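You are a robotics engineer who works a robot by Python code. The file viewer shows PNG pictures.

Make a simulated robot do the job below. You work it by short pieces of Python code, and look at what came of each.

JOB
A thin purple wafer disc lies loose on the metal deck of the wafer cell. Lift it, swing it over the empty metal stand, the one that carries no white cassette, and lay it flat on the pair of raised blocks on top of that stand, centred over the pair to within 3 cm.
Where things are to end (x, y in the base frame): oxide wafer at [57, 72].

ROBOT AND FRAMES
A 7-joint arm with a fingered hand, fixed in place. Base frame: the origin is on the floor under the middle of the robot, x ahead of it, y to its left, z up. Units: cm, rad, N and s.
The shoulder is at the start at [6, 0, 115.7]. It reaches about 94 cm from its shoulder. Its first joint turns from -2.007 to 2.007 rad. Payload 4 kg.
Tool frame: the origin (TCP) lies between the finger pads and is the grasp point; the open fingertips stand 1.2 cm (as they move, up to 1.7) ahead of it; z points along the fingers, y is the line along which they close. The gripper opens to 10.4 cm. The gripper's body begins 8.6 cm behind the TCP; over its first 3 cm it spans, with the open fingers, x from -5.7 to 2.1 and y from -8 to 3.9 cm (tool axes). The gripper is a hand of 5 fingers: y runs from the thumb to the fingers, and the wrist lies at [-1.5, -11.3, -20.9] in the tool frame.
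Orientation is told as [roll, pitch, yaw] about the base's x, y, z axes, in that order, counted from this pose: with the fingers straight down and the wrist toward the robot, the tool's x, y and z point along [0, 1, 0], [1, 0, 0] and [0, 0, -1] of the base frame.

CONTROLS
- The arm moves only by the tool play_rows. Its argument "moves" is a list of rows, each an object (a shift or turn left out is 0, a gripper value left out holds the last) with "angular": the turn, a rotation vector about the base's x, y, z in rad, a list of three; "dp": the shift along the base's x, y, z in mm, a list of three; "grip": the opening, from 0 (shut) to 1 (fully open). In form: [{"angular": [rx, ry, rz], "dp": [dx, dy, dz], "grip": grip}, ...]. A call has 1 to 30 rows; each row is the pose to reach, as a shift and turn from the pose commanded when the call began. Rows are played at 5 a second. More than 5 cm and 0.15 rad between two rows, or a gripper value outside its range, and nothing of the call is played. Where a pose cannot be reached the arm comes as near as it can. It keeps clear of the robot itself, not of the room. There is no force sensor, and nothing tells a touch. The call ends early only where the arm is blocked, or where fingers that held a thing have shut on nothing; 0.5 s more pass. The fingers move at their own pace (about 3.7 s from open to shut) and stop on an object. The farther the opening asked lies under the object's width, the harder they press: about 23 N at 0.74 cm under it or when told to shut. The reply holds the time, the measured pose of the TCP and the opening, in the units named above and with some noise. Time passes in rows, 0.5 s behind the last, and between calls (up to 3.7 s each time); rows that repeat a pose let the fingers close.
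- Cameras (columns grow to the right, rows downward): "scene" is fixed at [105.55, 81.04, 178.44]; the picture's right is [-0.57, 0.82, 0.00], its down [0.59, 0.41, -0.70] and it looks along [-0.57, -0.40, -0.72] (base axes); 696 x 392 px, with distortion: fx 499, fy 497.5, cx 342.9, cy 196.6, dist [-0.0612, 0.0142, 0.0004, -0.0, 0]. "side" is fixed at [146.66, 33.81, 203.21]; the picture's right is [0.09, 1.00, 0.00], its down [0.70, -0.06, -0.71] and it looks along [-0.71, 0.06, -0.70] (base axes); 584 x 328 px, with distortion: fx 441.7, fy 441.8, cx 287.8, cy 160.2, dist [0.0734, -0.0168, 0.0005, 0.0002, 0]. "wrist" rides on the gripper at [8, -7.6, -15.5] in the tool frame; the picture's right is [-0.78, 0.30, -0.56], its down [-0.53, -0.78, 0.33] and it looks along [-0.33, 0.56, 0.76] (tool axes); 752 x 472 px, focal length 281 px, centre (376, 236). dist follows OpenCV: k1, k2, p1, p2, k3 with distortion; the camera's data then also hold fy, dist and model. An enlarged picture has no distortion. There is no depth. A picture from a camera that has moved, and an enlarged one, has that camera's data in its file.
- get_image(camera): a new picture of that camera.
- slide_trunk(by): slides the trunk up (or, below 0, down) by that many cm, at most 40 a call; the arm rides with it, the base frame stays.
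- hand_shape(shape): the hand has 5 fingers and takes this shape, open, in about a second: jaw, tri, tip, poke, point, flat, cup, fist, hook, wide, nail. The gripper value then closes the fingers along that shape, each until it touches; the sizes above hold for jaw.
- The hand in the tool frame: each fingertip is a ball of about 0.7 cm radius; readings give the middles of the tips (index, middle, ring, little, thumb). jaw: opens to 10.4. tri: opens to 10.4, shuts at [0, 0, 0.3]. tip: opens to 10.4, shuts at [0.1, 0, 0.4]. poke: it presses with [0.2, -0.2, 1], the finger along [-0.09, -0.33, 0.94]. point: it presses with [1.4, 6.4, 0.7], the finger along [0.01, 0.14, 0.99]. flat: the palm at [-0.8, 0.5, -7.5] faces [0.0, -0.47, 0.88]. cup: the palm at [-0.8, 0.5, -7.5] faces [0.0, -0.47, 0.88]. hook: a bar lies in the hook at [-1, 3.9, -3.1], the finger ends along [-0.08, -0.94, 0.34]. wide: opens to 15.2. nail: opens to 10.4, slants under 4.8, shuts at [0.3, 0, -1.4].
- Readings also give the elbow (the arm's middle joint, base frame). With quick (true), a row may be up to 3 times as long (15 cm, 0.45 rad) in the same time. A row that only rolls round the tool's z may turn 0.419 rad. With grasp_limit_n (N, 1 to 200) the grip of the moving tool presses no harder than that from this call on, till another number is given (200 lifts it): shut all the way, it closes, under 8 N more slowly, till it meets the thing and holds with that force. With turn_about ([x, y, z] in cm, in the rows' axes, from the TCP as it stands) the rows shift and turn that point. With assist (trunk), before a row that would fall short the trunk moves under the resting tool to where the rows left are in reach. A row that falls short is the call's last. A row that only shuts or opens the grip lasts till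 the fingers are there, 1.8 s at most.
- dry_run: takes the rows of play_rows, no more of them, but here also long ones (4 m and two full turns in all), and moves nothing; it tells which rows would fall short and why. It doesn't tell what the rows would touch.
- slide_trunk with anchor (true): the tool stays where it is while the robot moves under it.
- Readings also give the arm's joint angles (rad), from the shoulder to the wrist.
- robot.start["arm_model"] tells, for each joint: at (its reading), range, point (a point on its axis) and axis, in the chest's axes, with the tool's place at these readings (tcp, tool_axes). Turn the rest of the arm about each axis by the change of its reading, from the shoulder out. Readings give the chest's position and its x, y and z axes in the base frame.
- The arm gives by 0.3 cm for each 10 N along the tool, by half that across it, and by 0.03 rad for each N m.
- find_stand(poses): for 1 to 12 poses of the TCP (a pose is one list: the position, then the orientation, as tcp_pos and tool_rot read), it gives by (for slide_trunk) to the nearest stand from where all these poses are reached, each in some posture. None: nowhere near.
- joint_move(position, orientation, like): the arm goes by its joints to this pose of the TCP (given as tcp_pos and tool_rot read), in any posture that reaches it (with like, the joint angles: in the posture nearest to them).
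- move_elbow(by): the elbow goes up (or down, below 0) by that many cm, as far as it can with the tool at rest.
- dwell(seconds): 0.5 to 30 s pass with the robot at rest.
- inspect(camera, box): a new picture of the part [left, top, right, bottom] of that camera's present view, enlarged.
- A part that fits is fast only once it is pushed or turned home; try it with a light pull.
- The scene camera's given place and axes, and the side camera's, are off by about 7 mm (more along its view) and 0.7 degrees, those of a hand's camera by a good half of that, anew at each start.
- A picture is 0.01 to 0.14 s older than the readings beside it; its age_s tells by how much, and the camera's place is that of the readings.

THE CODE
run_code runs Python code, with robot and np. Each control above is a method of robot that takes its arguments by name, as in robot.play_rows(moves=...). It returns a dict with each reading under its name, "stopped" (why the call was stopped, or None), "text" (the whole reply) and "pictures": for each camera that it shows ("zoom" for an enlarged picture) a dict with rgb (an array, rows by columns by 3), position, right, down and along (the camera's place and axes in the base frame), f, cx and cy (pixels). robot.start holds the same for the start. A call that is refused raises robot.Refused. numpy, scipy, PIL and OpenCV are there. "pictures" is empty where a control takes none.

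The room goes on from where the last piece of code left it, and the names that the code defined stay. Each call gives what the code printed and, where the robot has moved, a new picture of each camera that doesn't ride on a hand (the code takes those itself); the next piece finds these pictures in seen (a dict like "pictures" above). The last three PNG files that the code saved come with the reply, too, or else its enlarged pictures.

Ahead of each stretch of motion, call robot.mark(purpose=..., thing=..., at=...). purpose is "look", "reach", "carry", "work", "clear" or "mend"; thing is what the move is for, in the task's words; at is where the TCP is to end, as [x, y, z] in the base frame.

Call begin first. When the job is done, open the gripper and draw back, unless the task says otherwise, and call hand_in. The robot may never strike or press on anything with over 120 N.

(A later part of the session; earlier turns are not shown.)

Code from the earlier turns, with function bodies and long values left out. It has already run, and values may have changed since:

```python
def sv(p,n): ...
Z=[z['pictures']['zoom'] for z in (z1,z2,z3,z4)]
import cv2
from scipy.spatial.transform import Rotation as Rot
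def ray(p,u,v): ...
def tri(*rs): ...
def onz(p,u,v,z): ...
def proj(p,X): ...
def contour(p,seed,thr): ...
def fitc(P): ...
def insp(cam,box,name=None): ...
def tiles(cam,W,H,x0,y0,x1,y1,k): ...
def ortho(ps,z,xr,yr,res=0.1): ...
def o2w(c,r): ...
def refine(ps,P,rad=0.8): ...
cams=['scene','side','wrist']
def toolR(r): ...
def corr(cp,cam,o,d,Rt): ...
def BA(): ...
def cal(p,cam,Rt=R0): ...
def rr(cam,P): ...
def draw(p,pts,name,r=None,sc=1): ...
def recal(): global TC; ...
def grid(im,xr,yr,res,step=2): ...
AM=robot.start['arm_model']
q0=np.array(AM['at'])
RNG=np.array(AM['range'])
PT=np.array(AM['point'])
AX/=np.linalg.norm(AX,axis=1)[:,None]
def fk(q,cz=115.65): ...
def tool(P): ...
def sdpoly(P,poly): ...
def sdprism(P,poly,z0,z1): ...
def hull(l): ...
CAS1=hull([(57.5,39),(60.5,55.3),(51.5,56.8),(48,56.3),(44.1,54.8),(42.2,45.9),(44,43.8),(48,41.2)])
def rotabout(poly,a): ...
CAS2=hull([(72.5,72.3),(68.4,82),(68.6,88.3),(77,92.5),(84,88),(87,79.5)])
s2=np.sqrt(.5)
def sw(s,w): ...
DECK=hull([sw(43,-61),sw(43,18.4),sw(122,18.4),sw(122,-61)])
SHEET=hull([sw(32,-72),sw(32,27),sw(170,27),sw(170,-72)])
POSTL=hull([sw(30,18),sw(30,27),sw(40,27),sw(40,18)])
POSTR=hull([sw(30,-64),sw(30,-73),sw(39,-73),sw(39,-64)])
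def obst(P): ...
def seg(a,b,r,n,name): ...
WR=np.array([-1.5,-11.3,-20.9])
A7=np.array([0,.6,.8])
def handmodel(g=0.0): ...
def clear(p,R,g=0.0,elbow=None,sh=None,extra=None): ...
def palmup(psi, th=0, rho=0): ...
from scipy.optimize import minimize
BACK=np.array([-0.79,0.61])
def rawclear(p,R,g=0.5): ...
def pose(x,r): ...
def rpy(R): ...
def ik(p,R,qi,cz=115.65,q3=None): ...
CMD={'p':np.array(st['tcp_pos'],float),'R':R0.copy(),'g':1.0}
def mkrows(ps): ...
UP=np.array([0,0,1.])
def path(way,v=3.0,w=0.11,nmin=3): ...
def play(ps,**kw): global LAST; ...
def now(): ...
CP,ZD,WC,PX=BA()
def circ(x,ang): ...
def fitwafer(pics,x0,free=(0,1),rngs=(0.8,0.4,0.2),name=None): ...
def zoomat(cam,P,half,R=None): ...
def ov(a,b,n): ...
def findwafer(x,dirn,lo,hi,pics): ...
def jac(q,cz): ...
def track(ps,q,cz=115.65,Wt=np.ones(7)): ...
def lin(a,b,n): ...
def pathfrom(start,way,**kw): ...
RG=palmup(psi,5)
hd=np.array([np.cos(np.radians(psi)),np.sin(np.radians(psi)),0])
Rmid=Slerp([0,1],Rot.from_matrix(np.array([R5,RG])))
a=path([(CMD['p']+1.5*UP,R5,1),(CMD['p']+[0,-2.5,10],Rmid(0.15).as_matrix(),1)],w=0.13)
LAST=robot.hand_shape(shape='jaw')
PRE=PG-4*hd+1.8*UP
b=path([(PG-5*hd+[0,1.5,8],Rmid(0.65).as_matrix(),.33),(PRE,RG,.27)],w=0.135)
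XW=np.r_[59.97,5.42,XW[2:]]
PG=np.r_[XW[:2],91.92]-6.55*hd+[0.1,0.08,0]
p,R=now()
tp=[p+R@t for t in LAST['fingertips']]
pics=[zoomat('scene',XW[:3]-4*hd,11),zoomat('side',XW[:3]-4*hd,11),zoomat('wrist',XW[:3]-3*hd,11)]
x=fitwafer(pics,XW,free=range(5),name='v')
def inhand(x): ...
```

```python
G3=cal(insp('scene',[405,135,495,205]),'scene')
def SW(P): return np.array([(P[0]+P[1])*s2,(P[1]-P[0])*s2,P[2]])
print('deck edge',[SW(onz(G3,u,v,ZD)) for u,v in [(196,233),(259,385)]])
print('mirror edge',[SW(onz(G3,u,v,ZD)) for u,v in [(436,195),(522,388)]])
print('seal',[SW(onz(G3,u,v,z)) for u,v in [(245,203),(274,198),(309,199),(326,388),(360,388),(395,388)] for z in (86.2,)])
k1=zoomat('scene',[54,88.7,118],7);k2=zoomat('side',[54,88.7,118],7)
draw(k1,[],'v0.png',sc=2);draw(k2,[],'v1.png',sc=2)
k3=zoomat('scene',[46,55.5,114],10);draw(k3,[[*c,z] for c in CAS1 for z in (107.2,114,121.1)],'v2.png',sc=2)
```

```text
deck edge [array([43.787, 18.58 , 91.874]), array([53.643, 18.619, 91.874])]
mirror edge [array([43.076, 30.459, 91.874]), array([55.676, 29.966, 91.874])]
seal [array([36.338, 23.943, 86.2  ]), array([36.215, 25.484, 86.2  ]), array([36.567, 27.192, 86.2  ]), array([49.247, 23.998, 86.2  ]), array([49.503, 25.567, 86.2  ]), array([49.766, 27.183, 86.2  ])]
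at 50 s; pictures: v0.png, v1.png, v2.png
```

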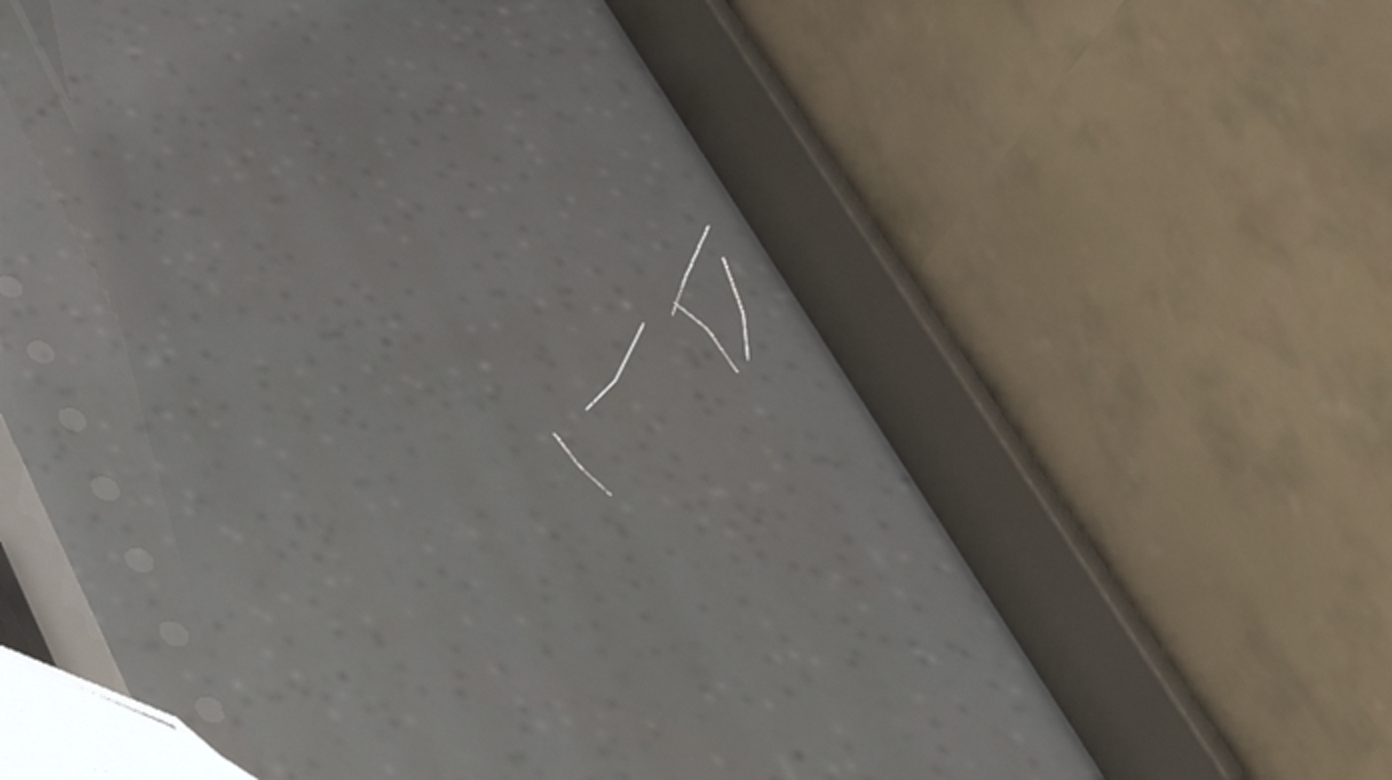

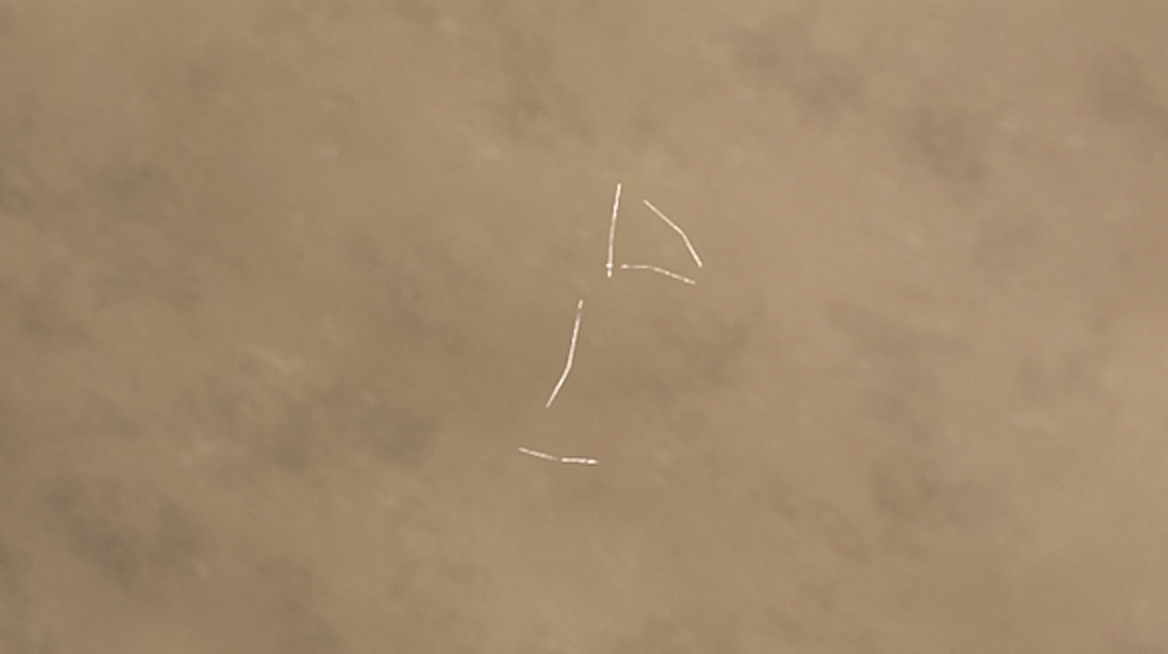

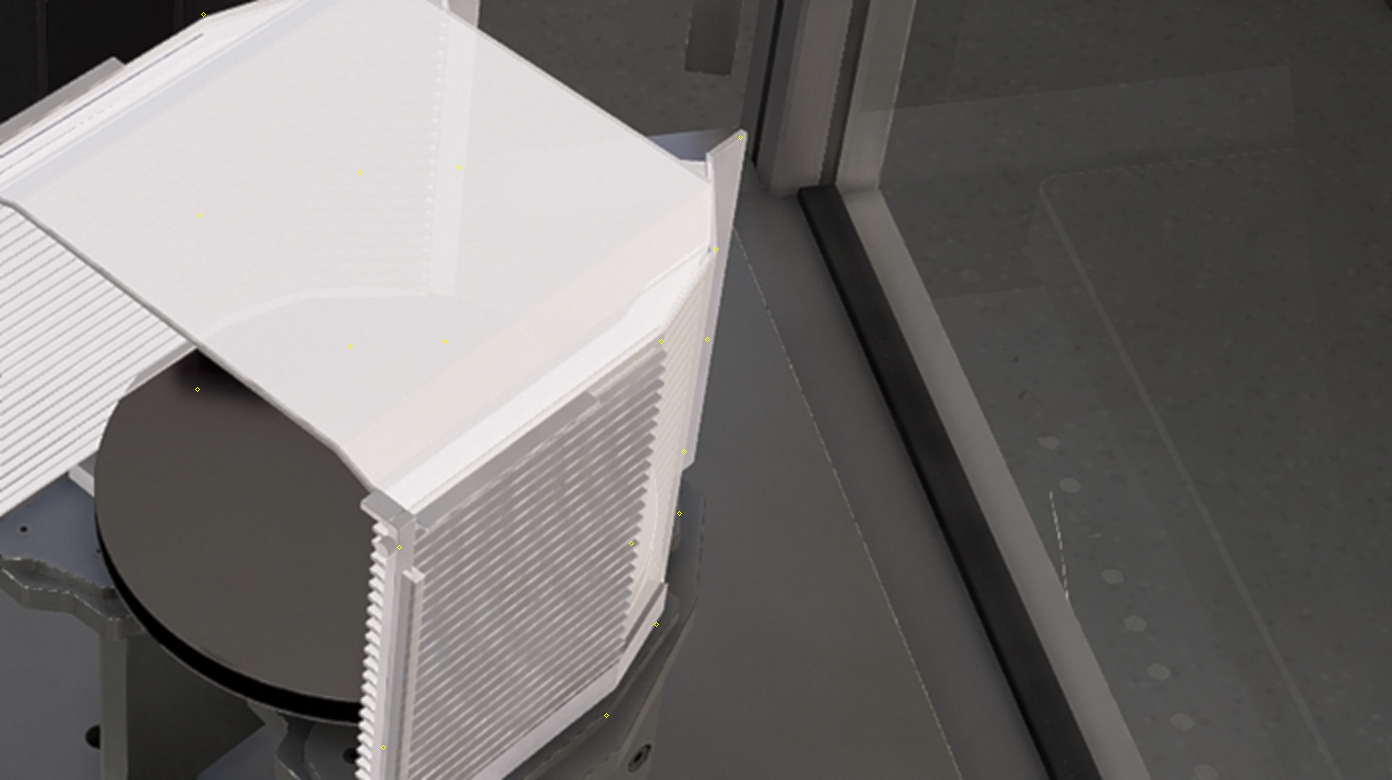

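```python
def r2x(p,u,v): return ray(p,u/2-.25,v/2-.25)
for a_,b_ in [((708,226),(619,184)),((724,258),(645,201)),((748,359),(701,266)),((738,372),(694,283)),((587,409),(548,406)),((554,433),(520,449)),((611,495),(598,462))]:
    X,e=tri(r2x(k1,*a_),r2x(k2,*b_));print(SW(X),e)
c1=cal(insp('scene',[290,125,440,285]),'scene');c2=cal(insp('side',[255,95,365,205]),'side')
for n,a_,b_ in [('c1 pin R',(399,34),(264,33)),('c1 pin L',(489,92),(353,38)),('c1 back L',(480,108),(363,51))]:
    print(n,tri(ray(c1,*a_),ray(c2,*b_)))
print('rail top/bottom',onz(k3,746/2,133/2,121.05),onz(k3,694/2,462/2,107.3))
for n in PX:
    if n[0] in 'bt': print(n,PX[n])
Z2=cal(Z[2],'scene')
B1=np.array([onz(Z2,u,v,107.5) for u,v in [(402,98),(425,138),(363,154),(349,128),(374,121),(368,108)]]);B2=np.array([onz(Z2,u,v,107.5) for u,v in [(467,212),(492,256),(455,266),(447,251),(420,259),(405,231)]])
print(B1,B2)
for u,v,z in [(453,97,107),(420,86,107),(366,73,106.5),(270,71,106),(547,254,106),(535,240,107),(338,98,107)]: print(onz(Z2,u,v,z))
```

```text
[100.143  24.629 121.51 ] [0.01, 0.01]
[100.75   24.656 121.363] [0.01, 0.01]
[102.273  24.645 120.411] [0.0, 0.0]
[102.242  24.679 119.908] [0.01, 0.01]
[100.209  24.607 115.314] [0.01, 0.01]
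[ 99.919  24.607 113.905] [0.01, 0.01]
[101.57   24.724 114.383] [0.01, 0.01]
c1 pin R (array([ 42.181,  45.933, 121.078]), [0.03, 0.03])
c1 pin L (array([ 43.985,  54.738, 121.145]), [0.04, 0.04])
c1 back L (array([ 46.469,  55.301, 121.569]), [0.08, 0.08])
rail top/bottom [ 43.825  54.842 121.05 ] [ 42.282  54.237 107.3  ]
b1 [ 56.631  74.221 107.738]
b2 [ 57.924  76.098 107.624]
b3 [ 59.084  72.247 107.464]
b4 [ 52.396  68.803 107.615]
b5 [ 53.678  70.712 107.461]
b6 [ 56.448  68.696 107.62 ]
t1 [ 55.769  64.169 106.576]
t2 [ 59.252  59.801 106.623]
t3 [ 60.766  62.155 106.609]
t4 [ 66.549  69.793 106.61 ]
[[ 52.28   68.772 107.5  ]
 [ 53.784  70.747 107.5  ]
 [ 56.398  68.688 107.5  ]
 [ 55.44   67.436 107.5  ]
 [ 54.345  68.254 107.5  ]
 [ 53.82   67.659 107.5  ]] [[ 56.435  74.186 107.5  ]
 [ 57.926  76.122 107.5  ]
 [ 59.411  74.942 107.5  ]
 [ 58.907  74.305 107.5  ]
 [ 60.025  73.463 107.5  ]
 [ 59.086  72.242 107.5  ]]
[ 50.348  70.756 107.   ]
[ 50.704  69.104 107.   ]
[ 51.203  66.405 106.5  ]
[ 53.621  62.199 106.   ]
[ 55.302  78.108 106.   ]
[ 55.619  77.391 107.   ]
[ 53.795  66.059 107.   ]
at 50 s; pictures: 196_zoom.png, 197_zoom.png
```

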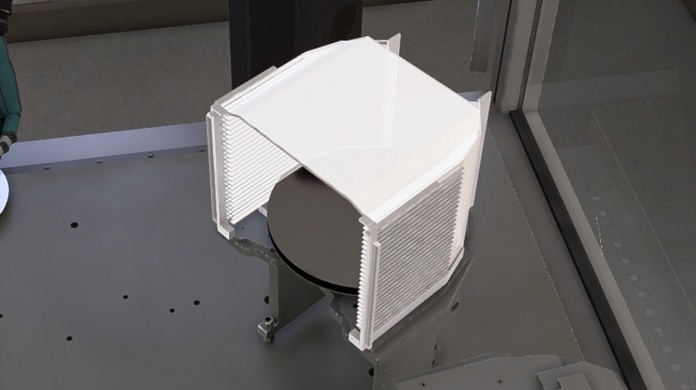

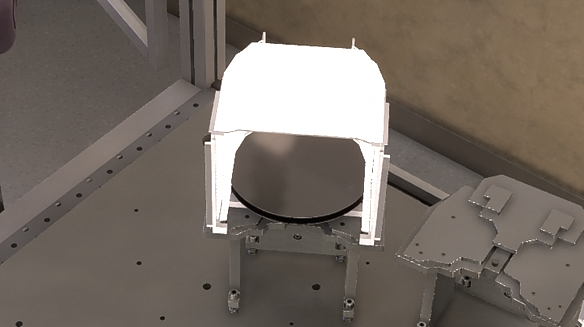

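```python
CAS1=hull([(57.4,39),(60.4,55.4),(51.4,56.9),(47.9,56.4),(43.8,54.9),(42.1,45.9),(43.9,43.8),(47.9,41.2)])
STAND=hull([(50.35,70.76),(50.7,69.1),(51.2,66.4),(53.6,62.2),(60,57.3),(63,60),(71.5,71),(66,75.6),(60,78),(55.3,78.1)])
ST1=rotabout(STAND,np.radians(25))
def obst(P):
    return {'glass':24.6-(P[:,1]-P[:,0])*s2,'cas1':sdprism(P,CAS1,105,121.7),'st1':sdprism(P,ST1,104.5,107.2),'stand':sdprism(P,STAND,105,107.05),'cas2':sdprism(P,CAS2,105,122),
     'deck':sdprism(P,DECK,80,91.87),'sheet':sdprism(P,SHEET,0,86.3),'postL':sdprism(P,POSTL,0,250),'postR':sdprism(P,POSTR,0,250)}
CB=np.array([8.36,-8.55,-16.9]);CA=np.array([[-0.78,0.30,-0.56],[-0.53,-0.78,0.33],[-0.33,0.56,0.76]])
import itertools
def handmodel(g=0.0):
    h=g/2
    S=seg(WR,WR,4.1,1,'wrist')+seg(WR+2*A7,WR+4*A7,4.0,2,'flange')+seg(WR+5*A7,WR+9.5*A7,3.5,3,'flange')+seg([1.5,-7.5,-15.5],[8,-8.7,-17.3],0.7,6,'brk')+seg([2,-8,-16.5],[8,-9.94,-18.94],0.4,6,'cable')
    for c in itertools.product((-1,0,1),repeat=3): S+=seg(CB+1.2*np.array(c)@CA,CB,0.05,1,'cam')
    for x_ in (-4,-1.7,0.5): S+=seg([x_,-3.5,-11.2],[x_,2.6,-8.2],1.7,4,'palm')
    for x_,dz in ((0.6,0),(-1.1,0),(-2.75,-0.4),(-4.25,-1.65)):
        S+=seg([x_,0.6+h,0.4+dz],[x_,1.6+h*.9,-1.1+dz],0.8,3,'fing')+seg([x_,1.6+h*.9,-1.1+dz],[x_,3.0+h*.6,-3.4+dz],0.95,3,'fing')+seg([x_,3.0+h*.6,-3.4+dz],[x_,3.6,-8],0.95,3,'fing')
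    S+=seg([0,-0.6-h,0.3],[0,-3.3-h*.5,-4],0.9,4,'thumb')+seg([0,-3.3-h*.5,-4],[0,-3,-9],1.6,3,'thumb')
    return [s[0] for s in S],np.array([s[1:] for s in S])
PC=np.array([56.42,71.46]);WH,NH=inhand(x)
def pose(z):
    R=palmup(z[2]*10,z[3]*10,z[4]*10);d=(R@WH)[:2];return np.r_[z[:2]-6.44*d/np.linalg.norm(d),107.4],R
AXP=np.array([0.61,0.79])
for up,lat in ((0.1,0.1),(4,3),(7,4),(10,4),(13,5)):
    def con(z):
        p,R=pose(z);cl=rawclear(p,R,0.3);n=R@NH;a_=np.degrees(-n[:2]@AXP);l_=np.degrees(n[:2]@BACK)
        return np.array([cl['glass']-z[5],cl['cas1']-z[5],cl['st1']-z[5],cl['stand']-0.35,1.9-np.linalg.norm(z[:2]-[56.7,71.7]),0.8-(z[:2]-PC)@BACK,(up-a_)/5,(a_+up)/5,(lat-l_)/5,(lat+l_)/5])
    s=minimize(lambda z:-z[5],[55.1,70.8,2.8,0.5,0,0],constraints={'type':'ineq','fun':con},method='SLSQP')
    print(up,lat,s.x,pose(s.x)[0],con(s.x))
```

```text
0.1 0.1 [54.976 70.901  2.828  1.     0.32  -0.063] [ 49.281  67.895 107.4  ] [ 0.     2.28   5.126 -0.    -0.     0.     0.04   0.     0.04  -0.   ]
4 3 [54.976 70.901  2.975  1.327  0.138  1.088] [ 49.345  67.776 107.4  ] [ 0.    -0.     3.699 -0.     0.    -0.     1.285  0.315  1.2   -0.   ]
7 4 [54.976 70.901  2.969  1.151 -0.047  1.263] [ 49.327  67.809 107.4  ] [ 0.    -0.     3.656  0.     0.    -0.     1.417  1.383  1.6   -0.   ]
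10 4 [54.976 70.901  2.969  1.151 -0.047  1.263] [ 49.327  67.809 107.4  ] [ 0.    -0.     3.656  0.     0.    -0.     2.017  1.983  1.6   -0.   ]
13 5 [54.976 70.901  2.96   0.974 -0.234  1.433] [ 49.308  67.844 107.4  ] [ 0.    -0.     3.584 -0.    -0.     0.     2.145  3.055  2.    -0.   ]
at 50 s; pictures: none, as the robot has not moved
```

```python
RP=palmup(29.7,11,0);PP=np.array([49.33,67.8,107.5])
e1=np.cross(NH,[0,0,1]);e1/=np.linalg.norm(e1);e2=np.cross(NH,e1)
WPTS=np.array([WH+7.5*(np.cos(t)*e1+np.sin(t)*e2) for t in np.linspace(0,2*np.pi,24,endpoint=False)])
HOV=PP+[-0.3,-1.7,7.0]
def check(ps,q=None,step=2,wafer=True,g=None):
    Q=track(ps,LAST['joint angles'] if q is None else q)
    for i,((pp,RR,gg),q) in enumerate(zip(ps,Q)):
        if i%step and i!=len(ps)-1: continue
        pts=fk(q)[2];cl=clear(pp,RR,gg*10.4 if g is None else g,pts[3],pts[1],WPTS if wafer else None)
        print(i,pp.round(1),q.round(2),sorted([(v[0],k,v[1]) for k,v in cl.items()])[:3])
    print('max step',np.abs(np.diff(Q,axis=0)).max(0));return Q
way=[(CMD['p']+[0,0.3,4],palmup(33,8),0),(np.array([53,17,115]),palmup(31,10),0),(np.array([50.5,34,129]),RP,0),(np.array([49,50,131]),RP,0),(np.array([48.5,63.5,127.5]),RP,0),(HOV+[-0.2,-0.3,6],RP,0),(HOV,RP,0)]
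cs=path(way,v=3.7);print(len(cs));Q=check(cs)
print(robot.dry_run(moves=mkrows(cs[:30]))['text'])
check(pathfrom(cs[-1],[(PP+[-0.6,-0.6,3],RP,0),(PP,RP,0)],v=1.2),Q[-1]);
```

```text
29
0 [54.6  1.9 92.5] [ 1.12  1.24  1.    2.14  0.43 -0.28  1.37] [(0.46, 'deck', 'wafer'), (2.47, 'sheet', 'fing'), (18.89, 'postR', 'wafer')]
2 [54.6  2.5 97.4] [ 1.06  0.97  1.01  2.17  0.61 -0.18  1.44] [(4.48, 'deck', 'fing'), (7.63, 'sheet', 'fing'), (19.37, 'postR', 'wafer')]
4 [ 54.2   5.9 103.8] [ 0.96  0.65  1.03  2.2   0.81 -0.06  1.55] [(9.3, 'deck', 'fing'), (14.08, 'sheet', 'fing'), (22.39, 'cas1', 'wafer')]
6 [ 53.7  10.9 109.1] [0.72 0.33 0.89 2.19 0.96 0.09 1.71] [(13.91, 'deck', 'fing'), (17.46, 'cas1', 'wafer'), (18.2, 'st1', 'wafer')]
8 [ 53.1  16.1 114.1] [0.22 0.12 0.5  2.13 0.65 0.22 2.27] [(12.2, 'cas1', 'wafer'), (14.68, 'st1', 'wafer'), (18.93, 'deck', 'fing')]
10 [ 52.4  21.1 119.4] [-0.04  0.05  0.39  2.01  0.18  0.35  2.88] [(7.24, 'cas1', 'wafer'), (14.64, 'st1', 'wafer'), (23.08, 'glass', 'upper')]
12 [ 51.6  26.2 124.5] [-0.15  0.03  0.43  1.86 -0.09  0.51  3.25] [(3.58, 'cas1', 'wafer'), (17.61, 'st1', 'wafer'), (23.06, 'postL', 'fore')]
14 [ 50.7  32.3 128.5] [-0.27  0.1   0.49  1.69 -0.31  0.67  3.53] [(6.67, 'cas1', 'wafer'), (20.1, 'postL', 'fore'), (20.12, 'st1', 'fing')]
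16 [ 49.9  39.4 130. ] [-0.43  0.23  0.52  1.5  -0.52  0.8   3.77] [(5.88, 'cas1', 'fing'), (15.78, 'postL', 'fore'), (19.91, 'st1', 'fing')]
18 [ 49.2  46.6 130.9] [-0.61  0.39  0.52  1.29 -0.67  0.93  3.91] [(5.94, 'cas1', 'fing'), (12.04, 'postL', 'fore'), (16.06, 'glass', 'wrist')]
20 [ 48.8  53.9 130.7] [-0.78  0.58  0.5   1.02 -0.78  1.05  3.96] [(5.76, 'cas1', 'fing'), (9.3, 'postL', 'fore'), (10.63, 'glass', 'wrist')]
22 [ 48.6  61.  129. ] [-0.94  0.8   0.48  0.71 -0.85  1.15  3.95] [(4.7, 'cas1', 'fing'), (5.44, 'glass', 'wrist'), (7.16, 'postL', 'fore')]
24 [ 48.7  65.3 123.6] [-1.02  0.96  0.45  0.57 -0.89  1.12  3.98] [(2.49, 'glass', 'wrist'), (4.49, 'cas1', 'palm'), (5.94, 'postL', 'fore')]
26 [ 49.   66.  116.9] [-1.01  1.01  0.42  0.68 -0.92  1.    4.08] [(2.13, 'glass', 'wrist'), (4.93, 'cas1', 'palm'), (6.09, 'postL', 'fore')]
28 [ 49.   66.1 114.5] [-1.01  1.02  0.4   0.72 -0.94  0.96  4.12] [(2.14, 'glass', 'wrist'), (3.25, 'cas1', 'cam'), (6.04, 'stand', 'fing')]
max step [0.256 0.164 0.21  0.166 0.261 0.089 0.339]
every row is in reach
fingertips at the last pose, as now bent (base frame): [[49.4, 65.6, 114.0], [48.7, 67.1, 114.0], [47.5, 68.4, 114.2], [45.7, 69.2, 114.5], [49.2, 66.2, 115.0]]
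0 [ 49.   66.2 114.3] [-1.01  1.02  0.4   0.72 -0.94  0.95  4.12] [(2.08, 'glass', 'wrist'), (3.12, 'cas1', 'cam'), (5.9, 'stand', 'fing')]
2 [ 48.8  66.5 113. ] [-1.02  1.04  0.39  0.72 -0.94  0.94  4.14] [(1.66, 'glass', 'wrist'), (2.24, 'cas1', 'cam'), (4.82, 'stand', 'fing')]
4 [ 48.7  67.1 111. ] [-1.03  1.08  0.38  0.71 -0.96  0.92  4.16] [(1.23, 'glass', 'wrist'), (1.87, 'cas1', 'cam'), (2.97, 'stand', 'fing')]
6 [ 48.9  67.5 109. ] [-1.03  1.12  0.37  0.69 -0.97  0.9   4.18] [(1.05, 'glass', 'wrist'), (1.19, 'stand', 'wafer'), (1.73, 'cas1', 'cam')]
8 [ 49.3  67.8 107.7] [-1.03  1.15  0.37  0.68 -0.97  0.88  4.18] [(-0.13, 'stand', 'wafer'), (1.13, 'glass', 'wrist'), (1.42, 'cas1', 'cam')]
9 [ 49.3  67.8 107.5] [-1.03  1.15  0.37  0.67 -0.97  0.88  4.18] [(-0.29, 'stand', 'wafer'), (1.15, 'glass', 'wrist'), (1.38, 'cas1', 'cam')]
max step [0.006 0.02  0.006 0.01  0.006 0.011 0.011]
at 50 s; pictures: scene, side
```

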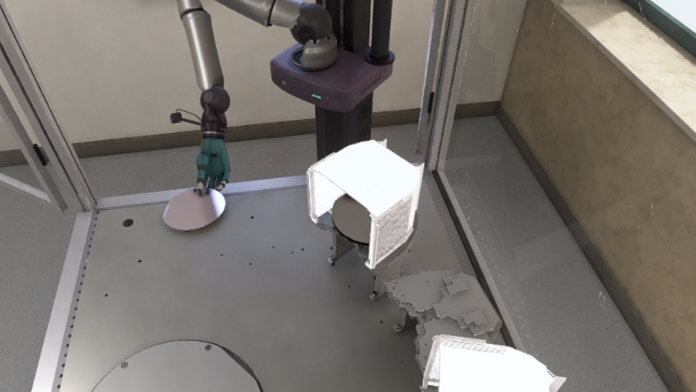

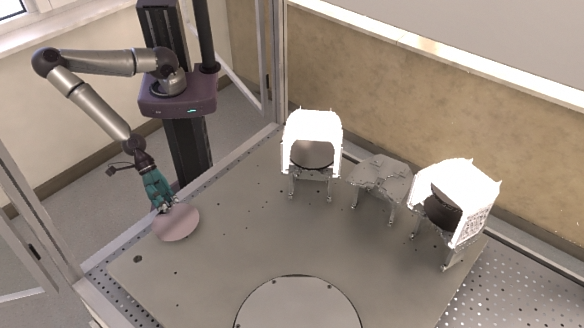

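```python
import time
def jac(q,cz):
    R=np.eye(3);t=np.zeros(3);pts=[];axs=[]
    for i in range(7):
        pts.append(R@PT[i]+t);axs.append(R@AX[i])
        Ri=cv2.Rodrigues(AX[i]*(q[i]-q0[i]))[0];t=t+R@(PT[i]-Ri@PT[i]);R=R@Ri
    e=R@np.array(AM['tcp'])+t;axs=np.array(axs)
    return e+[0.06,0.02,cz],R@np.array(AM['tool_axes']).T,np.r_[np.cross(axs,e-np.array(pts)).T/100,axs.T]
def mkway(x1,y1,z1,ps1,ps2):
    return [(CMD['p']+[0,0.6,3.5],palmup(31,8),0),(np.array([x1,y1,z1]),palmup(ps1,10),0),(np.array([x1-1,27,122]),palmup(ps2,10),0),(np.array([53,40,130.5]),palmup((ps2+29.7)/2,10.5),0),(np.array([50,53,131]),RP,0),(np.array([48.7,63.5,127.5]),RP,0),(HOV+[-0.2,-0.3,6],RP,0),(HOV,RP,0)]
res=[];t0=time.time()
for x1,(y1,z1),ps1,ps2 in itertools.product((55,59),((14,103),(18,104),(16,108)),(10,18,26),(10,20)):
    cs=path(mkway(x1,y1,z1,ps1,ps2),v=3.8);Q=track(cs,LAST['joint angles']);dQ=np.diff(np.r_[[LAST['joint angles']],Q],axis=0)
    mg=np.minimum(Q-RNG[:,0],RNG[:,1]-Q).min()
    res.append((round(float((dQ**2).sum()),2),(x1,y1,z1,ps1,ps2),len(cs),round(mg,2),Q[:,5].max().round(2),Q[:,1].min().round(2),np.abs(dQ).max().round(2),Q[-1].round(2)))
res.sort(key=lambda r:r[0])
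for r in res[:22]: print(r)
print(time.time()-t0)
```

```text
(0.8, (59, 14, 103, 18, 10), 29, np.float64(0.47), np.float64(-0.28), np.float64(0.56), np.float64(0.18), array([-0.84,  1.15,  1.01,  0.72,  1.63, -1.14,  1.05]))
(0.8, (59, 18, 104, 18, 10), 29, np.float64(0.47), np.float64(-0.28), np.float64(0.56), np.float64(0.17), array([-0.84,  1.15,  1.02,  0.72,  1.63, -1.14,  1.05]))
(0.82, (59, 14, 103, 10, 10), 29, np.float64(0.47), np.float64(-0.28), np.float64(0.62), np.float64(0.16), array([-0.82,  1.17,  1.08,  0.72,  1.57, -1.16,  1.05]))
(0.83, (59, 18, 104, 10, 10), 29, np.float64(0.46), np.float64(-0.28), np.float64(0.63), np.float64(0.16), array([-0.82,  1.17,  1.09,  0.72,  1.57, -1.17,  1.05]))
(0.83, (59, 16, 108, 10, 10), 29, np.float64(0.46), np.float64(-0.28), np.float64(0.56), np.float64(0.17), array([-0.84,  1.15,  1.02,  0.72,  1.63, -1.14,  1.05]))
(0.84, (55, 18, 104, 18, 10), 29, np.float64(0.44), np.float64(-0.28), np.float64(0.54), np.float64(0.17), array([-0.83,  1.17,  1.07,  0.72,  1.59, -1.16,  1.05]))
(0.86, (55, 18, 104, 26, 10), 29, np.float64(0.45), np.float64(-0.28), np.float64(0.45), np.float64(0.22), array([-0.84,  1.15,  1.  ,  0.72,  1.64, -1.14,  1.05]))
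(0.86, (59, 18, 104, 26, 10), 29, np.float64(0.47), np.float64(-0.28), np.float64(0.48), np.float64(0.23), array([-0.85,  1.13,  0.94,  0.72,  1.7 , -1.12,  1.05]))
(0.87, (55, 14, 103, 10, 10), 29, np.float64(0.43), np.float64(-0.28), np.float64(0.61), np.float64(0.17), array([-0.82,  1.18,  1.11,  0.72,  1.54, -1.17,  1.05]))
(0.87, (55, 14, 103, 18, 10), 28, np.float64(0.44), np.float64(-0.28), np.float64(0.53), np.float64(0.18), array([-0.83,  1.16,  1.06,  0.72,  1.59, -1.16,  1.05]))
(0.87, (59, 16, 108, 18, 10), 29, np.float64(0.47), np.float64(-0.27), np.float64(0.47), np.float64(0.21), array([-0.85,  1.13,  0.94,  0.72,  1.71, -1.11,  1.05]))
(0.88, (55, 18, 104, 10, 10), 29, np.float64(0.43), np.float64(-0.28), np.float64(0.61), np.float64(0.17), array([-0.82,  1.18,  1.12,  0.72,  1.54, -1.18,  1.05]))
(0.88, (59, 14, 103, 18, 20), 29, np.float64(0.47), np.float64(-0.28), np.float64(0.55), np.float64(0.18), array([-0.84,  1.14,  0.99,  0.72,  1.66, -1.13,  1.05]))
(0.88, (59, 18, 104, 18, 20), 29, np.float64(0.47), np.float64(-0.28), np.float64(0.57), np.float64(0.17), array([-0.84,  1.15,  1.  ,  0.72,  1.65, -1.14,  1.05]))
(0.89, (59, 14, 103, 10, 20), 29, np.float64(0.47), np.float64(-0.28), np.float64(0.62), np.float64(0.16), array([-0.83,  1.16,  1.05,  0.72,  1.6 , -1.15,  1.05]))
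(0.9, (55, 16, 108, 10, 10), 28, np.float64(0.43), np.float64(-0.28), np.float64(0.51), np.float64(0.17), array([-0.83,  1.16,  1.05,  0.72,  1.6 , -1.15,  1.05]))
(0.9, (59, 14, 103, 26, 10), 29, np.float64(0.47), np.float64(-0.27), np.float64(0.45), np.float64(0.26), array([-0.86,  1.12,  0.91,  0.72,  1.73, -1.11,  1.05]))
(0.9, (59, 16, 108, 10, 20), 29, np.float64(0.46), np.float64(-0.28), np.float64(0.56), np.float64(0.17), array([-0.84,  1.15,  1.  ,  0.72,  1.65, -1.13,  1.05]))
(0.91, (55, 14, 103, 26, 10), 28, np.float64(0.45), np.float64(-0.28), np.float64(0.43), np.float64(0.24), array([-0.84,  1.14,  0.99,  0.72,  1.66, -1.13,  1.05]))
(0.91, (55, 16, 108, 18, 10), 28, np.float64(0.44), np.float64(-0.27), np.float64(0.43), np.float64(0.22), array([-0.84,  1.14,  0.99,  0.72,  1.66, -1.13,  1.05]))
(0.91, (59, 18, 104, 10, 20), 29, np.float64(0.46), np.float64(-0.28), np.float64(0.63), np.float64(0.16), array([-0.83,  1.16,  1.06,  0.72,  1.59, -1.16,  1.05]))
(0.92, (55, 18, 104, 18, 20), 29, np.float64(0.44), np.float64(-0.28), np.float64(0.55), np.float64(0.17), array([-0.83,  1.16,  1.04,  0.72,  1.61, -1.15,  1.05]))
0.8321797847747803
at 50 s; pictures: none, as the robot has not moved
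```

```python
HOV=PP+[-0.2,-2.0,8.0]
way=[(CMD['p']+[0.2,0.6,3.8],palmup(31,7),0),(np.array([58,14,104.5]),palmup(19,10),0),(np.array([57.5,25.5,122]),palmup(14,10),0),(np.array([53,40,131]),palmup(22,10.5),0),(np.array([50,53,131.5]),RP,0),(np.array([48.8,63.3,127.5]),RP,0),(HOV+[-0.1,-0.3,5],RP,0),(HOV,RP,0)]
cs=path(way,v=3.65);print(len(cs));Q=check(cs)
print(robot.dry_run(moves=mkrows(cs[:30]))['text'])
pics=[zoomat('scene',XW[:3]-4*hd,11),zoomat('side',XW[:3]-4*hd,11),zoomat('wrist',XW[:3]-3*hd,11)]
x=fitwafer(pics,x,free=range(5),rngs=(0.4,0.2));print(inhand(x));sv(pics[2],'v2.png')
```

```text
30
0 [54.6  2.  92.5] [ 1.12  1.24  1.    2.14  0.42 -0.29  1.37] [(0.47, 'deck', 'wafer'), (2.41, 'sheet', 'fing'), (18.87, 'postR', 'wafer')]
2 [55.   3.2 97. ] [ 1.04  1.03  1.04  2.18  0.61 -0.29  1.46] [(3.69, 'deck', 'fing'), (7.2, 'sheet', 'fing'), (19.39, 'postR', 'wafer')]
4 [ 56.9   8.6 100.9] [ 0.8   0.85  1.07  2.15  0.89 -0.4   1.57] [(5.68, 'deck', 'fing'), (11.24, 'sheet', 'fing'), (21.3, 'cas1', 'wafer')]
6 [ 58.   14.3 104.8] [ 0.58  0.71  1.07  2.08  1.2  -0.49  1.56] [(9.63, 'deck', 'fing'), (15.2, 'sheet', 'fing'), (16.22, 'cas1', 'wafer')]
8 [ 57.9  18.2 110.6] [ 0.5   0.58  1.13  2.    1.57 -0.55  1.38] [(12.75, 'cas1', 'wafer'), (14.18, 'st1', 'wafer'), (15.47, 'deck', 'fing')]
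10 [ 57.8  21.6 116.8] [ 0.47  0.51  1.24  1.88  1.83 -0.69  1.21] [(9.78, 'cas1', 'wafer'), (14.51, 'st1', 'wafer'), (21.64, 'deck', 'fing')]
12 [ 57.5  25.9 122.4] [ 0.37  0.5   1.3   1.72  1.94 -0.86  1.13] [(5.84, 'cas1', 'wafer'), (16.53, 'st1', 'fing'), (23.08, 'glass', 'upper')]
14 [ 56.1  31.1 126.9] [ 0.23  0.51  1.32  1.57  1.99 -1.    1.08] [(5.49, 'cas1', 'wafer'), (18.04, 'st1', 'fing'), (22.01, 'postL', 'wrist')]
16 [ 54.   36.9 130.3] [ 0.05  0.55  1.31  1.43  2.   -1.11  1.03] [(5.98, 'cas1', 'fing'), (18.32, 'postL', 'wrist'), (20.07, 'st1', 'fing')]
18 [ 52.1  43.6 131.2] [-0.17  0.62  1.26  1.28  1.95 -1.19  1.  ] [(6.26, 'cas1', 'fing'), (15.36, 'postL', 'wrist'), (18.65, 'glass', 'wrist')]
20 [ 50.5  50.4 131.5] [-0.39  0.72  1.21  1.1   1.89 -1.24  0.94] [(6.53, 'cas1', 'fing'), (13.41, 'postL', 'fore'), (14.06, 'glass', 'wrist')]
22 [ 49.4  57.3 130.8] [-0.65  0.85  1.13  0.84  1.81 -1.3   0.9 ] [(5.84, 'cas1', 'fing'), (8.62, 'glass', 'wrist'), (11.1, 'postL', 'fore')]
24 [ 48.8  63.4 127.4] [-0.86  1.    1.06  0.58  1.74 -1.31  0.86] [(3.91, 'glass', 'wrist'), (4.71, 'cas1', 'fing'), (8.7, 'postL', 'fore')]
26 [ 49.   65.5 120.8] [-0.86  1.08  1.02  0.63  1.7  -1.22  0.95] [(2.58, 'glass', 'wrist'), (4.43, 'cas1', 'palm'), (8.86, 'postL', 'fore')]
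28 [ 49.1  65.8 116.1] [-0.84  1.12  1.    0.71  1.67 -1.15  1.03] [(2.42, 'glass', 'wrist'), (4.63, 'cas1', 'palm'), (7.4, 'st1', 'fing')]
29 [ 49.1  65.8 115.5] [-0.84  1.13  0.99  0.72  1.67 -1.14  1.04] [(2.42, 'glass', 'wrist'), (4.12, 'cas1', 'cam'), (6.93, 'st1', 'fing')]
max step [0.129 0.135 0.057 0.138 0.189 0.085 0.102]
every row is in reach
fingertips at the last pose, as now bent (base frame): [[49.5, 65.3, 115.0], [48.8, 66.8, 115.0], [47.6, 68.1, 115.2], [45.8, 68.9, 115.5], [49.3, 65.9, 116.0]]
fit [60.049  5.35  92.542  0.092 -0.041] [62, 104, 91] med 0.026
(array([ 0.1  , -0.934,  6.37 ]), array([ 0.056, -0.984, -0.171]))
at 50 s; pictures: scene, side, v2.png
```

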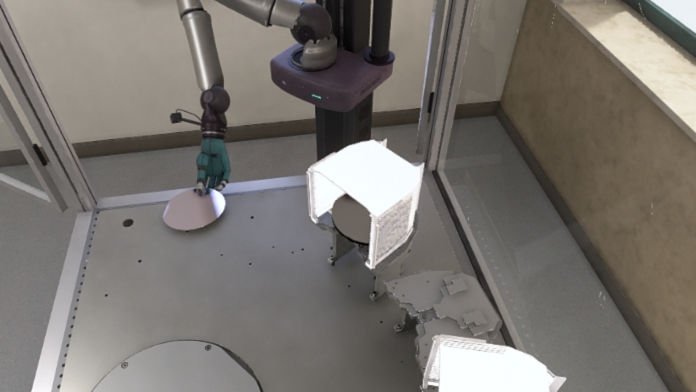

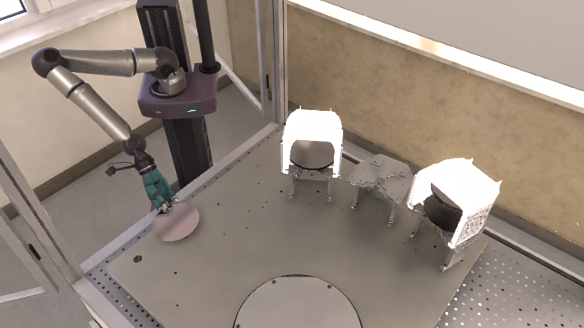

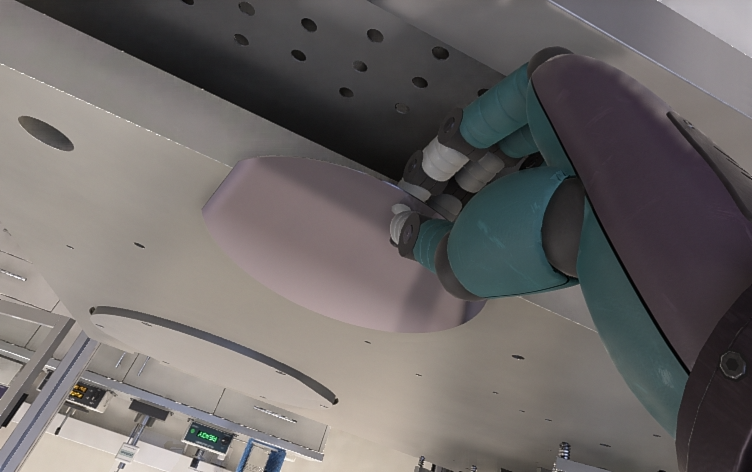

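```python
def predict():
    p,R=now();n=R@NH;return np.r_[p+R@WH,-n[1],n[0]]
def measure(name=None,half=11):
    x0=predict();pics=[zoomat(c,x0[:3],half) for c in cams]
    x=fitwafer(pics,x0,free=range(5),rngs=(0.7,0.4,0.2),name=name);print('in hand',inhand(x));return x,pics
robot.mark(purpose='carry',thing='purple wafer',at=[float(v) for v in PP])
play(path(way[:1],v=1.6))
x,pics=measure()
wh,nh=inhand(x)
assert np.linalg.norm(wh-WH)<0.5 and not LAST['stopped']
cs=path(way[1:],v=3.5);print(len(cs));Q=track(cs,LAST['joint angles']);print(Q[-1],Q[:,5].max())
assert len(cs)<=30 and Q[:,5].max()<-0.15
play(cs)
x,pics=measure('v',16)
```

```text
time_s: 51.8
tcp_pos: [54.7, 2.38, 95.91]
tool_rot: [-0.003, 1.452, -2.601]
finger_gap: 0.0
shape: jaw
fingertips: [[0.49, 0.62, 0.21], [-0.99, 0.37, 0.4], [-2.73, 0.18, -0.05], [-4.26, 0.27, -1.28], [0.17, -0.55, 0.28]]
joint angles: [1.087, 1.086, 1.033, 2.178, 0.546, -0.272, 1.422]
elbow: [20.29, -27.07, 132.09]
joints allow a turn about the tool's z of: [3.84, -6.283]
trunk travel left (down, up): [-73.7, 25.3]
chest position: [0.23, 0.07, 115.64]
chest axes: [[1.0, 0.0, -0.0012], [0.0, 1.0, 0.0002], [0.0012, -0.0002, 1.0]]
cmd [54.777  2.533 95.72 ] err [-0.077 -0.153  0.19 ] [ 0.002 -0.003  0.003]
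fit [60.208  5.831 95.085  0.083  0.182] [90, 96, 93] med 0.028
in hand (array([-0.105,  0.049,  6.551]), array([ 0.164, -0.986, -0.005]))
Traceback (most recent call last):
  File "code47", line 11, in <module>
    assert np.linalg.norm(wh-WH)<0.5 and not LAST['stopped']
           ^^^^^^^^^^^^^^^^^^^^^^^^^^^^^^^^^^^^^^^^^^^^^^^^^
AssertionError
at 52 s; pictures: scene, side, 207_zoom.png, 208_zoom.png, 210_zoom.png
```

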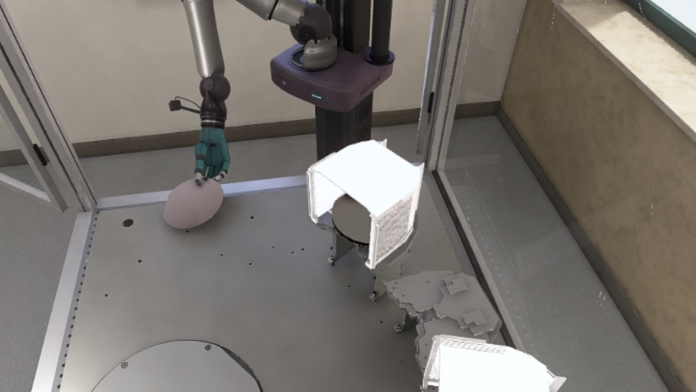

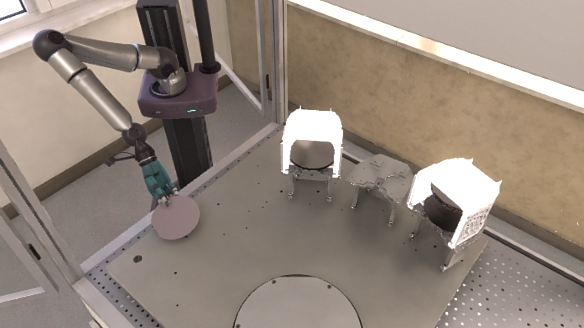

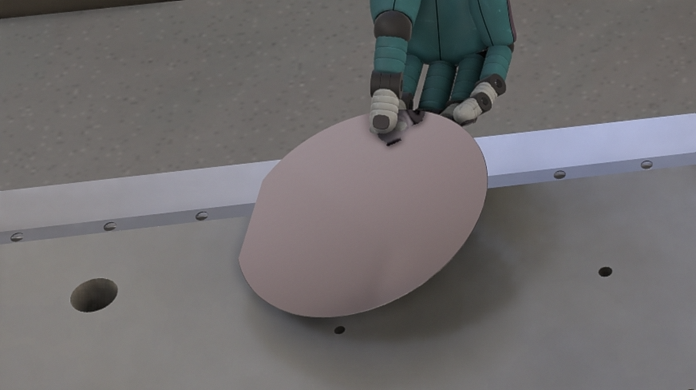

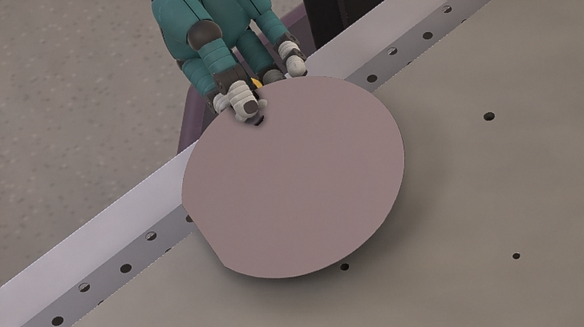

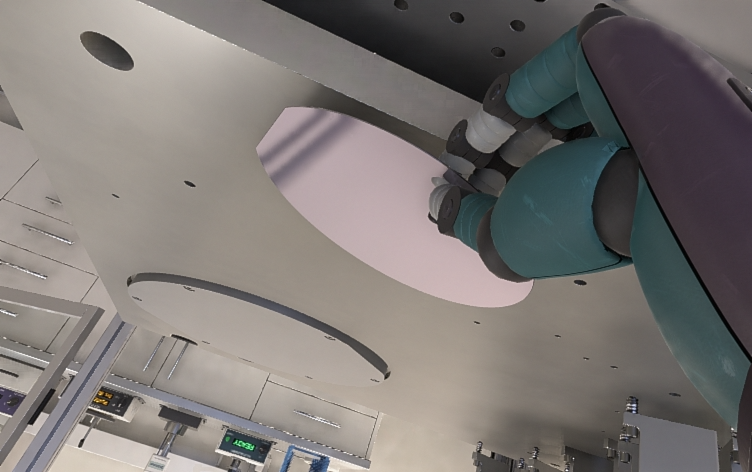

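```python
for i in range(2):
    LAST=robot.dwell(seconds=1.5);print(LAST['time_s'],LAST['fingertips'],LAST['tcp_pos'])
    WH,NH=inhand(x)
    x,pics=measure()
sv(insp('wrist',[340,235,420,305]),'v0.png');sv(zoomat('side',now()[0],4),'v1.png');sv(zoomat('scene',now()[0],4),'v2.png')
```

```text
53.3 [[0.49, 0.62, 0.21], [-0.99, 0.37, 0.4], [-2.64, 0.23, -0.14], [-4.26, 0.27, -1.28], [-0.01, -0.46, 0.16]] [54.72, 2.36, 95.92]
fit [60.17   5.892 95.113  0.083  0.185] [89, 96, 93] med 0.029
in hand (array([-0.184,  0.032,  6.542]), array([ 0.166, -0.986, -0.003]))
54.8 [[0.49, 0.62, 0.21], [-0.99, 0.37, 0.4], [-2.7, 0.25, -0.03], [-4.26, 0.27, -1.28], [-0.01, -0.46, 0.16]] [54.72, 2.36, 95.92]
fit [60.175  5.889 95.111  0.083  0.184] [90, 96, 92] med 0.029
in hand (array([-0.193,  0.034,  6.544]), array([ 0.165, -0.986, -0.003]))
at 55 s; pictures: scene, side, v0.png, v1.png, v2.png
```

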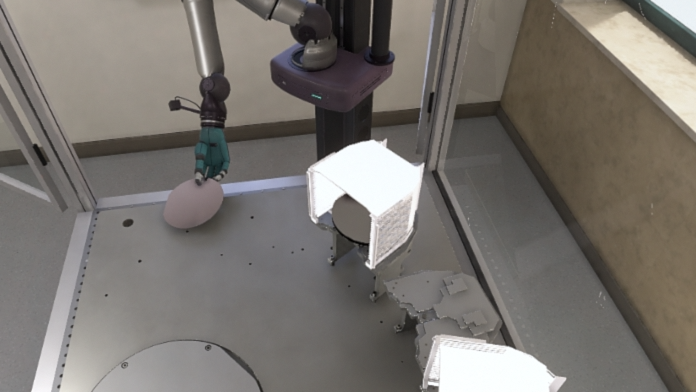

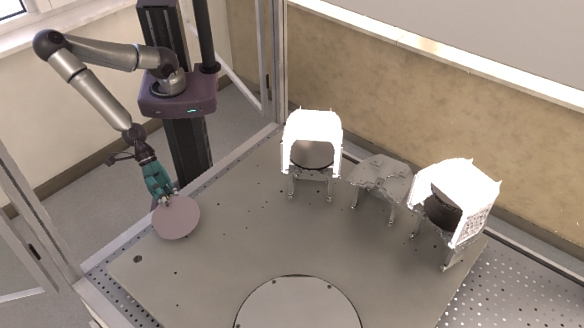

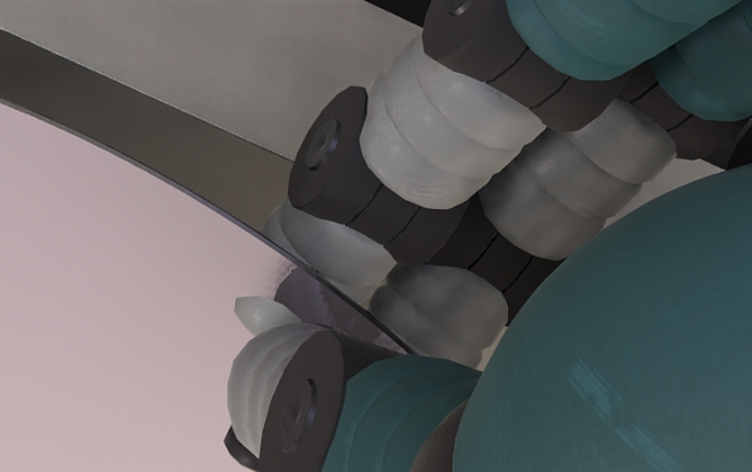

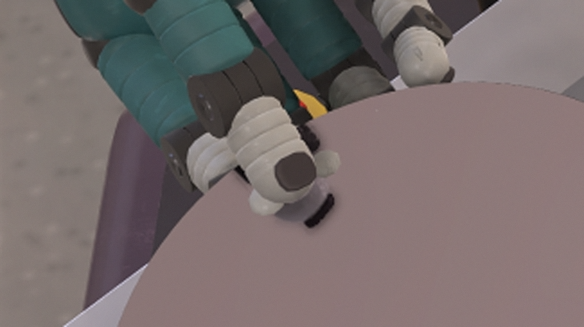

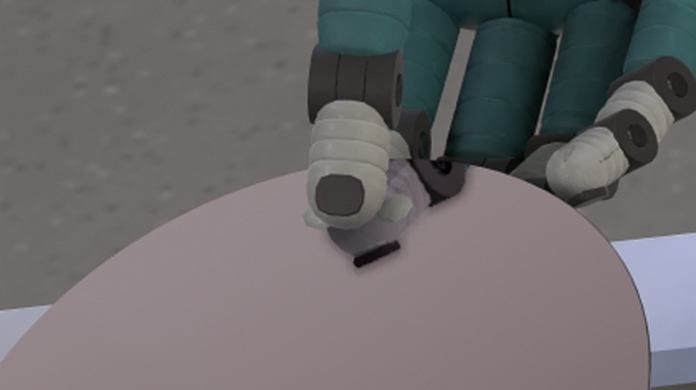

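```python
WH,NH=inhand(x)
def wpts():
    e1=np.cross(NH,[0,0,1]);e1/=np.linalg.norm(e1);e2=np.cross(NH,e1)
    return np.array([WH+7.5*(np.cos(t)*e1+np.sin(t)*e2) for t in np.linspace(0,2*np.pi,24,endpoint=False)])
WPTS=wpts()
def pose(z):
    R=palmup(z[2]*10,z[3]*10,z[4]*10);d=(R@WH)[:2];return np.r_[z[:2]-6.5*d/np.linalg.norm(d),107.4],R
def optim(up,lat):
    def con(z):
        p,R=pose(z);cl=rawclear(p,R,0.3);n=R@NH;a_=np.degrees(-n[:2]@AXP);l_=np.degrees(n[:2]@BACK)
        return np.array([cl['glass']-z[5],cl['cas1']-z[5],cl['st1']-z[5],cl['stand']-0.35,1.85-np.linalg.norm(z[:2]-[56.7,71.7]),0.8-(z[:2]-PC)@BACK,(up-a_)/5,(a_+up)/5,(lat-l_)/5,(lat+l_)/5])
    s=minimize(lambda z:-z[5],[55.1,70.8,2.8,0.5,0,0],constraints={'type':'ineq','fun':con},method='SLSQP')
    print(up,lat,s.x,pose(s.x)[0],con(s.x));return s.x
for up,lat in ((1,1),(4,3),(4,5),(4,7),(4,10),(4,12)): optim(up,lat)
```

```text
1 1 [55.011 70.946  2.394  0.152  0.911 -3.386] [ 49.147  68.141 107.4  ] [ 0.     8.577  9.111 -0.    -0.    -0.     0.4    0.     0.4   -0.   ]
4 3 [55.011 70.946  2.499  0.511  0.869 -2.604] [ 49.2    68.033 107.4  ] [ 0.     6.915  8.074 -0.    -0.     0.     1.6    0.     1.2    0.   ]
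4 5 [55.011 70.946  2.541  0.602  0.686 -2.026] [ 49.222  67.989 107.4  ] [ 0.     5.925  7.463 -0.    -0.    -0.     1.6    0.     2.     0.   ]
4 7 [55.011 70.946  2.585  0.691  0.502 -1.434] [ 49.246  67.943 107.4  ] [ 0.     4.925  6.836 -0.    -0.    -0.     1.6    0.     2.8    0.   ]
4 10 [55.011 70.946  2.653  0.822  0.222 -0.524] [ 49.284  67.872 107.4  ] [ 0.     3.39   5.869 -0.    -0.    -0.     1.6   -0.     4.     0.   ]
4 12 [55.011 70.946  2.701  0.908  0.032  0.097] [ 49.31   67.823 107.4  ] [ 0.     2.321  5.207 -0.    -0.    -0.     1.6   -0.     4.8    0.   ]
at 55 s; pictures: none, as the robot has not moved
```

```python
def optim(up,lat,dmax=1.97,sc=0.35):
    def con(z):
        p,R=pose(z);cl=rawclear(p,R,0.3);n=R@NH;a_=np.degrees(-n[:2]@AXP);l_=np.degrees(n[:2]@BACK)
        return np.array([cl['glass']-z[5],cl['cas1']-z[5],cl['st1']-z[5],cl['stand']-sc,dmax-np.linalg.norm(z[:2]-[56.7,71.7]),0.8-(z[:2]-PC)@BACK,(up-a_)/5,(a_+up)/5,(lat-l_)/5,(lat+l_)/5])
    s=minimize(lambda z:-z[5],[55.1,70.8,2.8,0.5,0,0],constraints={'type':'ineq','fun':con},method='SLSQP')
    print(up,lat,s.x,pose(s.x)[0],con(s.x));return s.x
for up,lat in ((1,1),(4,3),(8,3),(4,5),(8,5),(4,7),(4,10),(4,12)): optim(up,lat)
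```

```text
1 1 [54.928 70.839  2.64   0.15   0.905 -2.309] [ 49.19   67.785 107.4  ] [ 0.     6.712  7.339 -0.    -0.    -0.     0.4   -0.     0.4    0.   ]
4 3 [54.928 70.839  2.735  0.507  0.848 -1.564] [ 49.242  67.689 107.4  ] [ 0.     5.114  6.366 -0.     0.     0.     1.6    0.     1.2   -0.   ]
8 3 [54.928 70.839  2.811  0.874  1.006 -1.286] [ 49.284  67.615 107.4  ] [ 0.     4.176  5.819 -0.    -0.    -0.     3.2   -0.     1.2   -0.   ]
4 5 [54.928 70.839  2.773  0.591  0.663 -1.001] [ 49.265  67.649 107.4  ] [ 0.     4.153  5.782 -0.    -0.    -0.     1.6    0.     2.    -0.   ]
8 5 [54.928 70.839  2.851  0.956  0.817 -0.713] [ 49.308  67.573 107.4  ] [ 0.     3.194  5.22  -0.    -0.    -0.     3.2   -0.     2.    -0.   ]
4 7 [54.928 70.839  2.813  0.673  0.476 -0.426] [ 49.288  67.608 107.4  ] [ 0.     3.183  5.183 -0.    -0.    -0.     1.6   -0.     2.8   -0.   ]
4 10 [54.928 70.839  2.876  0.794  0.191  0.459] [ 49.325  67.545 107.4  ] [ 0.     1.713  4.258 -0.    -0.    -0.     1.6   -0.     4.    -0.   ]
4 12 [54.928 70.839  2.919  0.872 -0.001  1.062] [ 49.351  67.501 107.4  ] [-0.     0.721  3.625 -0.    -0.    -0.     1.6   -0.     4.8   -0.   ]
at 55 s; pictures: none, as the robot has not moved
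```

```python
for dm in (2.1,2.3):
    for up,lat in ((1,1),(4,4),(4,7),(4,10)): optim(up,lat,dm,0.3)
```

```text
1 1 [54.84  70.725  2.982  0.147  0.897 -0.783] [ 49.295  67.334 107.4  ] [ 0.     4.033  4.875 -0.    -0.    -0.     0.4    0.     0.4    0.   ]
4 4 [54.84  70.725  3.083  0.537  0.725  0.191] [ 49.357  67.235 107.4  ] [ 0.     2.046  3.699 -0.    -0.    -0.     1.6    0.     1.6    0.   ]
4 7 [54.84  70.725  3.135  0.645  0.439  1.021] [ 49.39   67.182 107.4  ] [-0.     0.647  2.854  0.     0.     0.     1.6    0.     2.8   -0.   ]
4 10 [54.84  70.725  3.125  0.432  0.032  1.639] [ 49.385  67.191 107.4  ] [-0.    -0.     2.363 -0.    -0.    -0.     0.906  0.694  4.     0.   ]
1 1 [54.707 70.553  3.299  0.144  0.89   0.672] [ 49.357  66.86  107.4  ] [ 0.     1.512  2.519  0.    -0.     0.     0.4   -0.     0.4   -0.   ]
4 4 [54.707 70.553  3.357  0.332  0.635  1.497] [ 49.397  66.804 107.4  ] [-0.    -0.     1.643 -0.     0.     0.     1.193  0.407  1.6    0.   ]
4 7 [54.739 70.499  3.26  -0.125  0.154  1.846] [ 49.368  66.838 107.4  ] [ 0.     0.     1.609 -0.    -0.     0.058 -0.     1.6    2.8    0.   ]
4 10 [54.903 70.264  3.086  0.01  -0.134  1.937] [ 49.425  66.766 107.4  ] [ 0.    -0.     1.73  -0.    -0.     0.331 -0.     1.6    4.    -0.   ]
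at 55 s; pictures: none, as the robot has not moved
```

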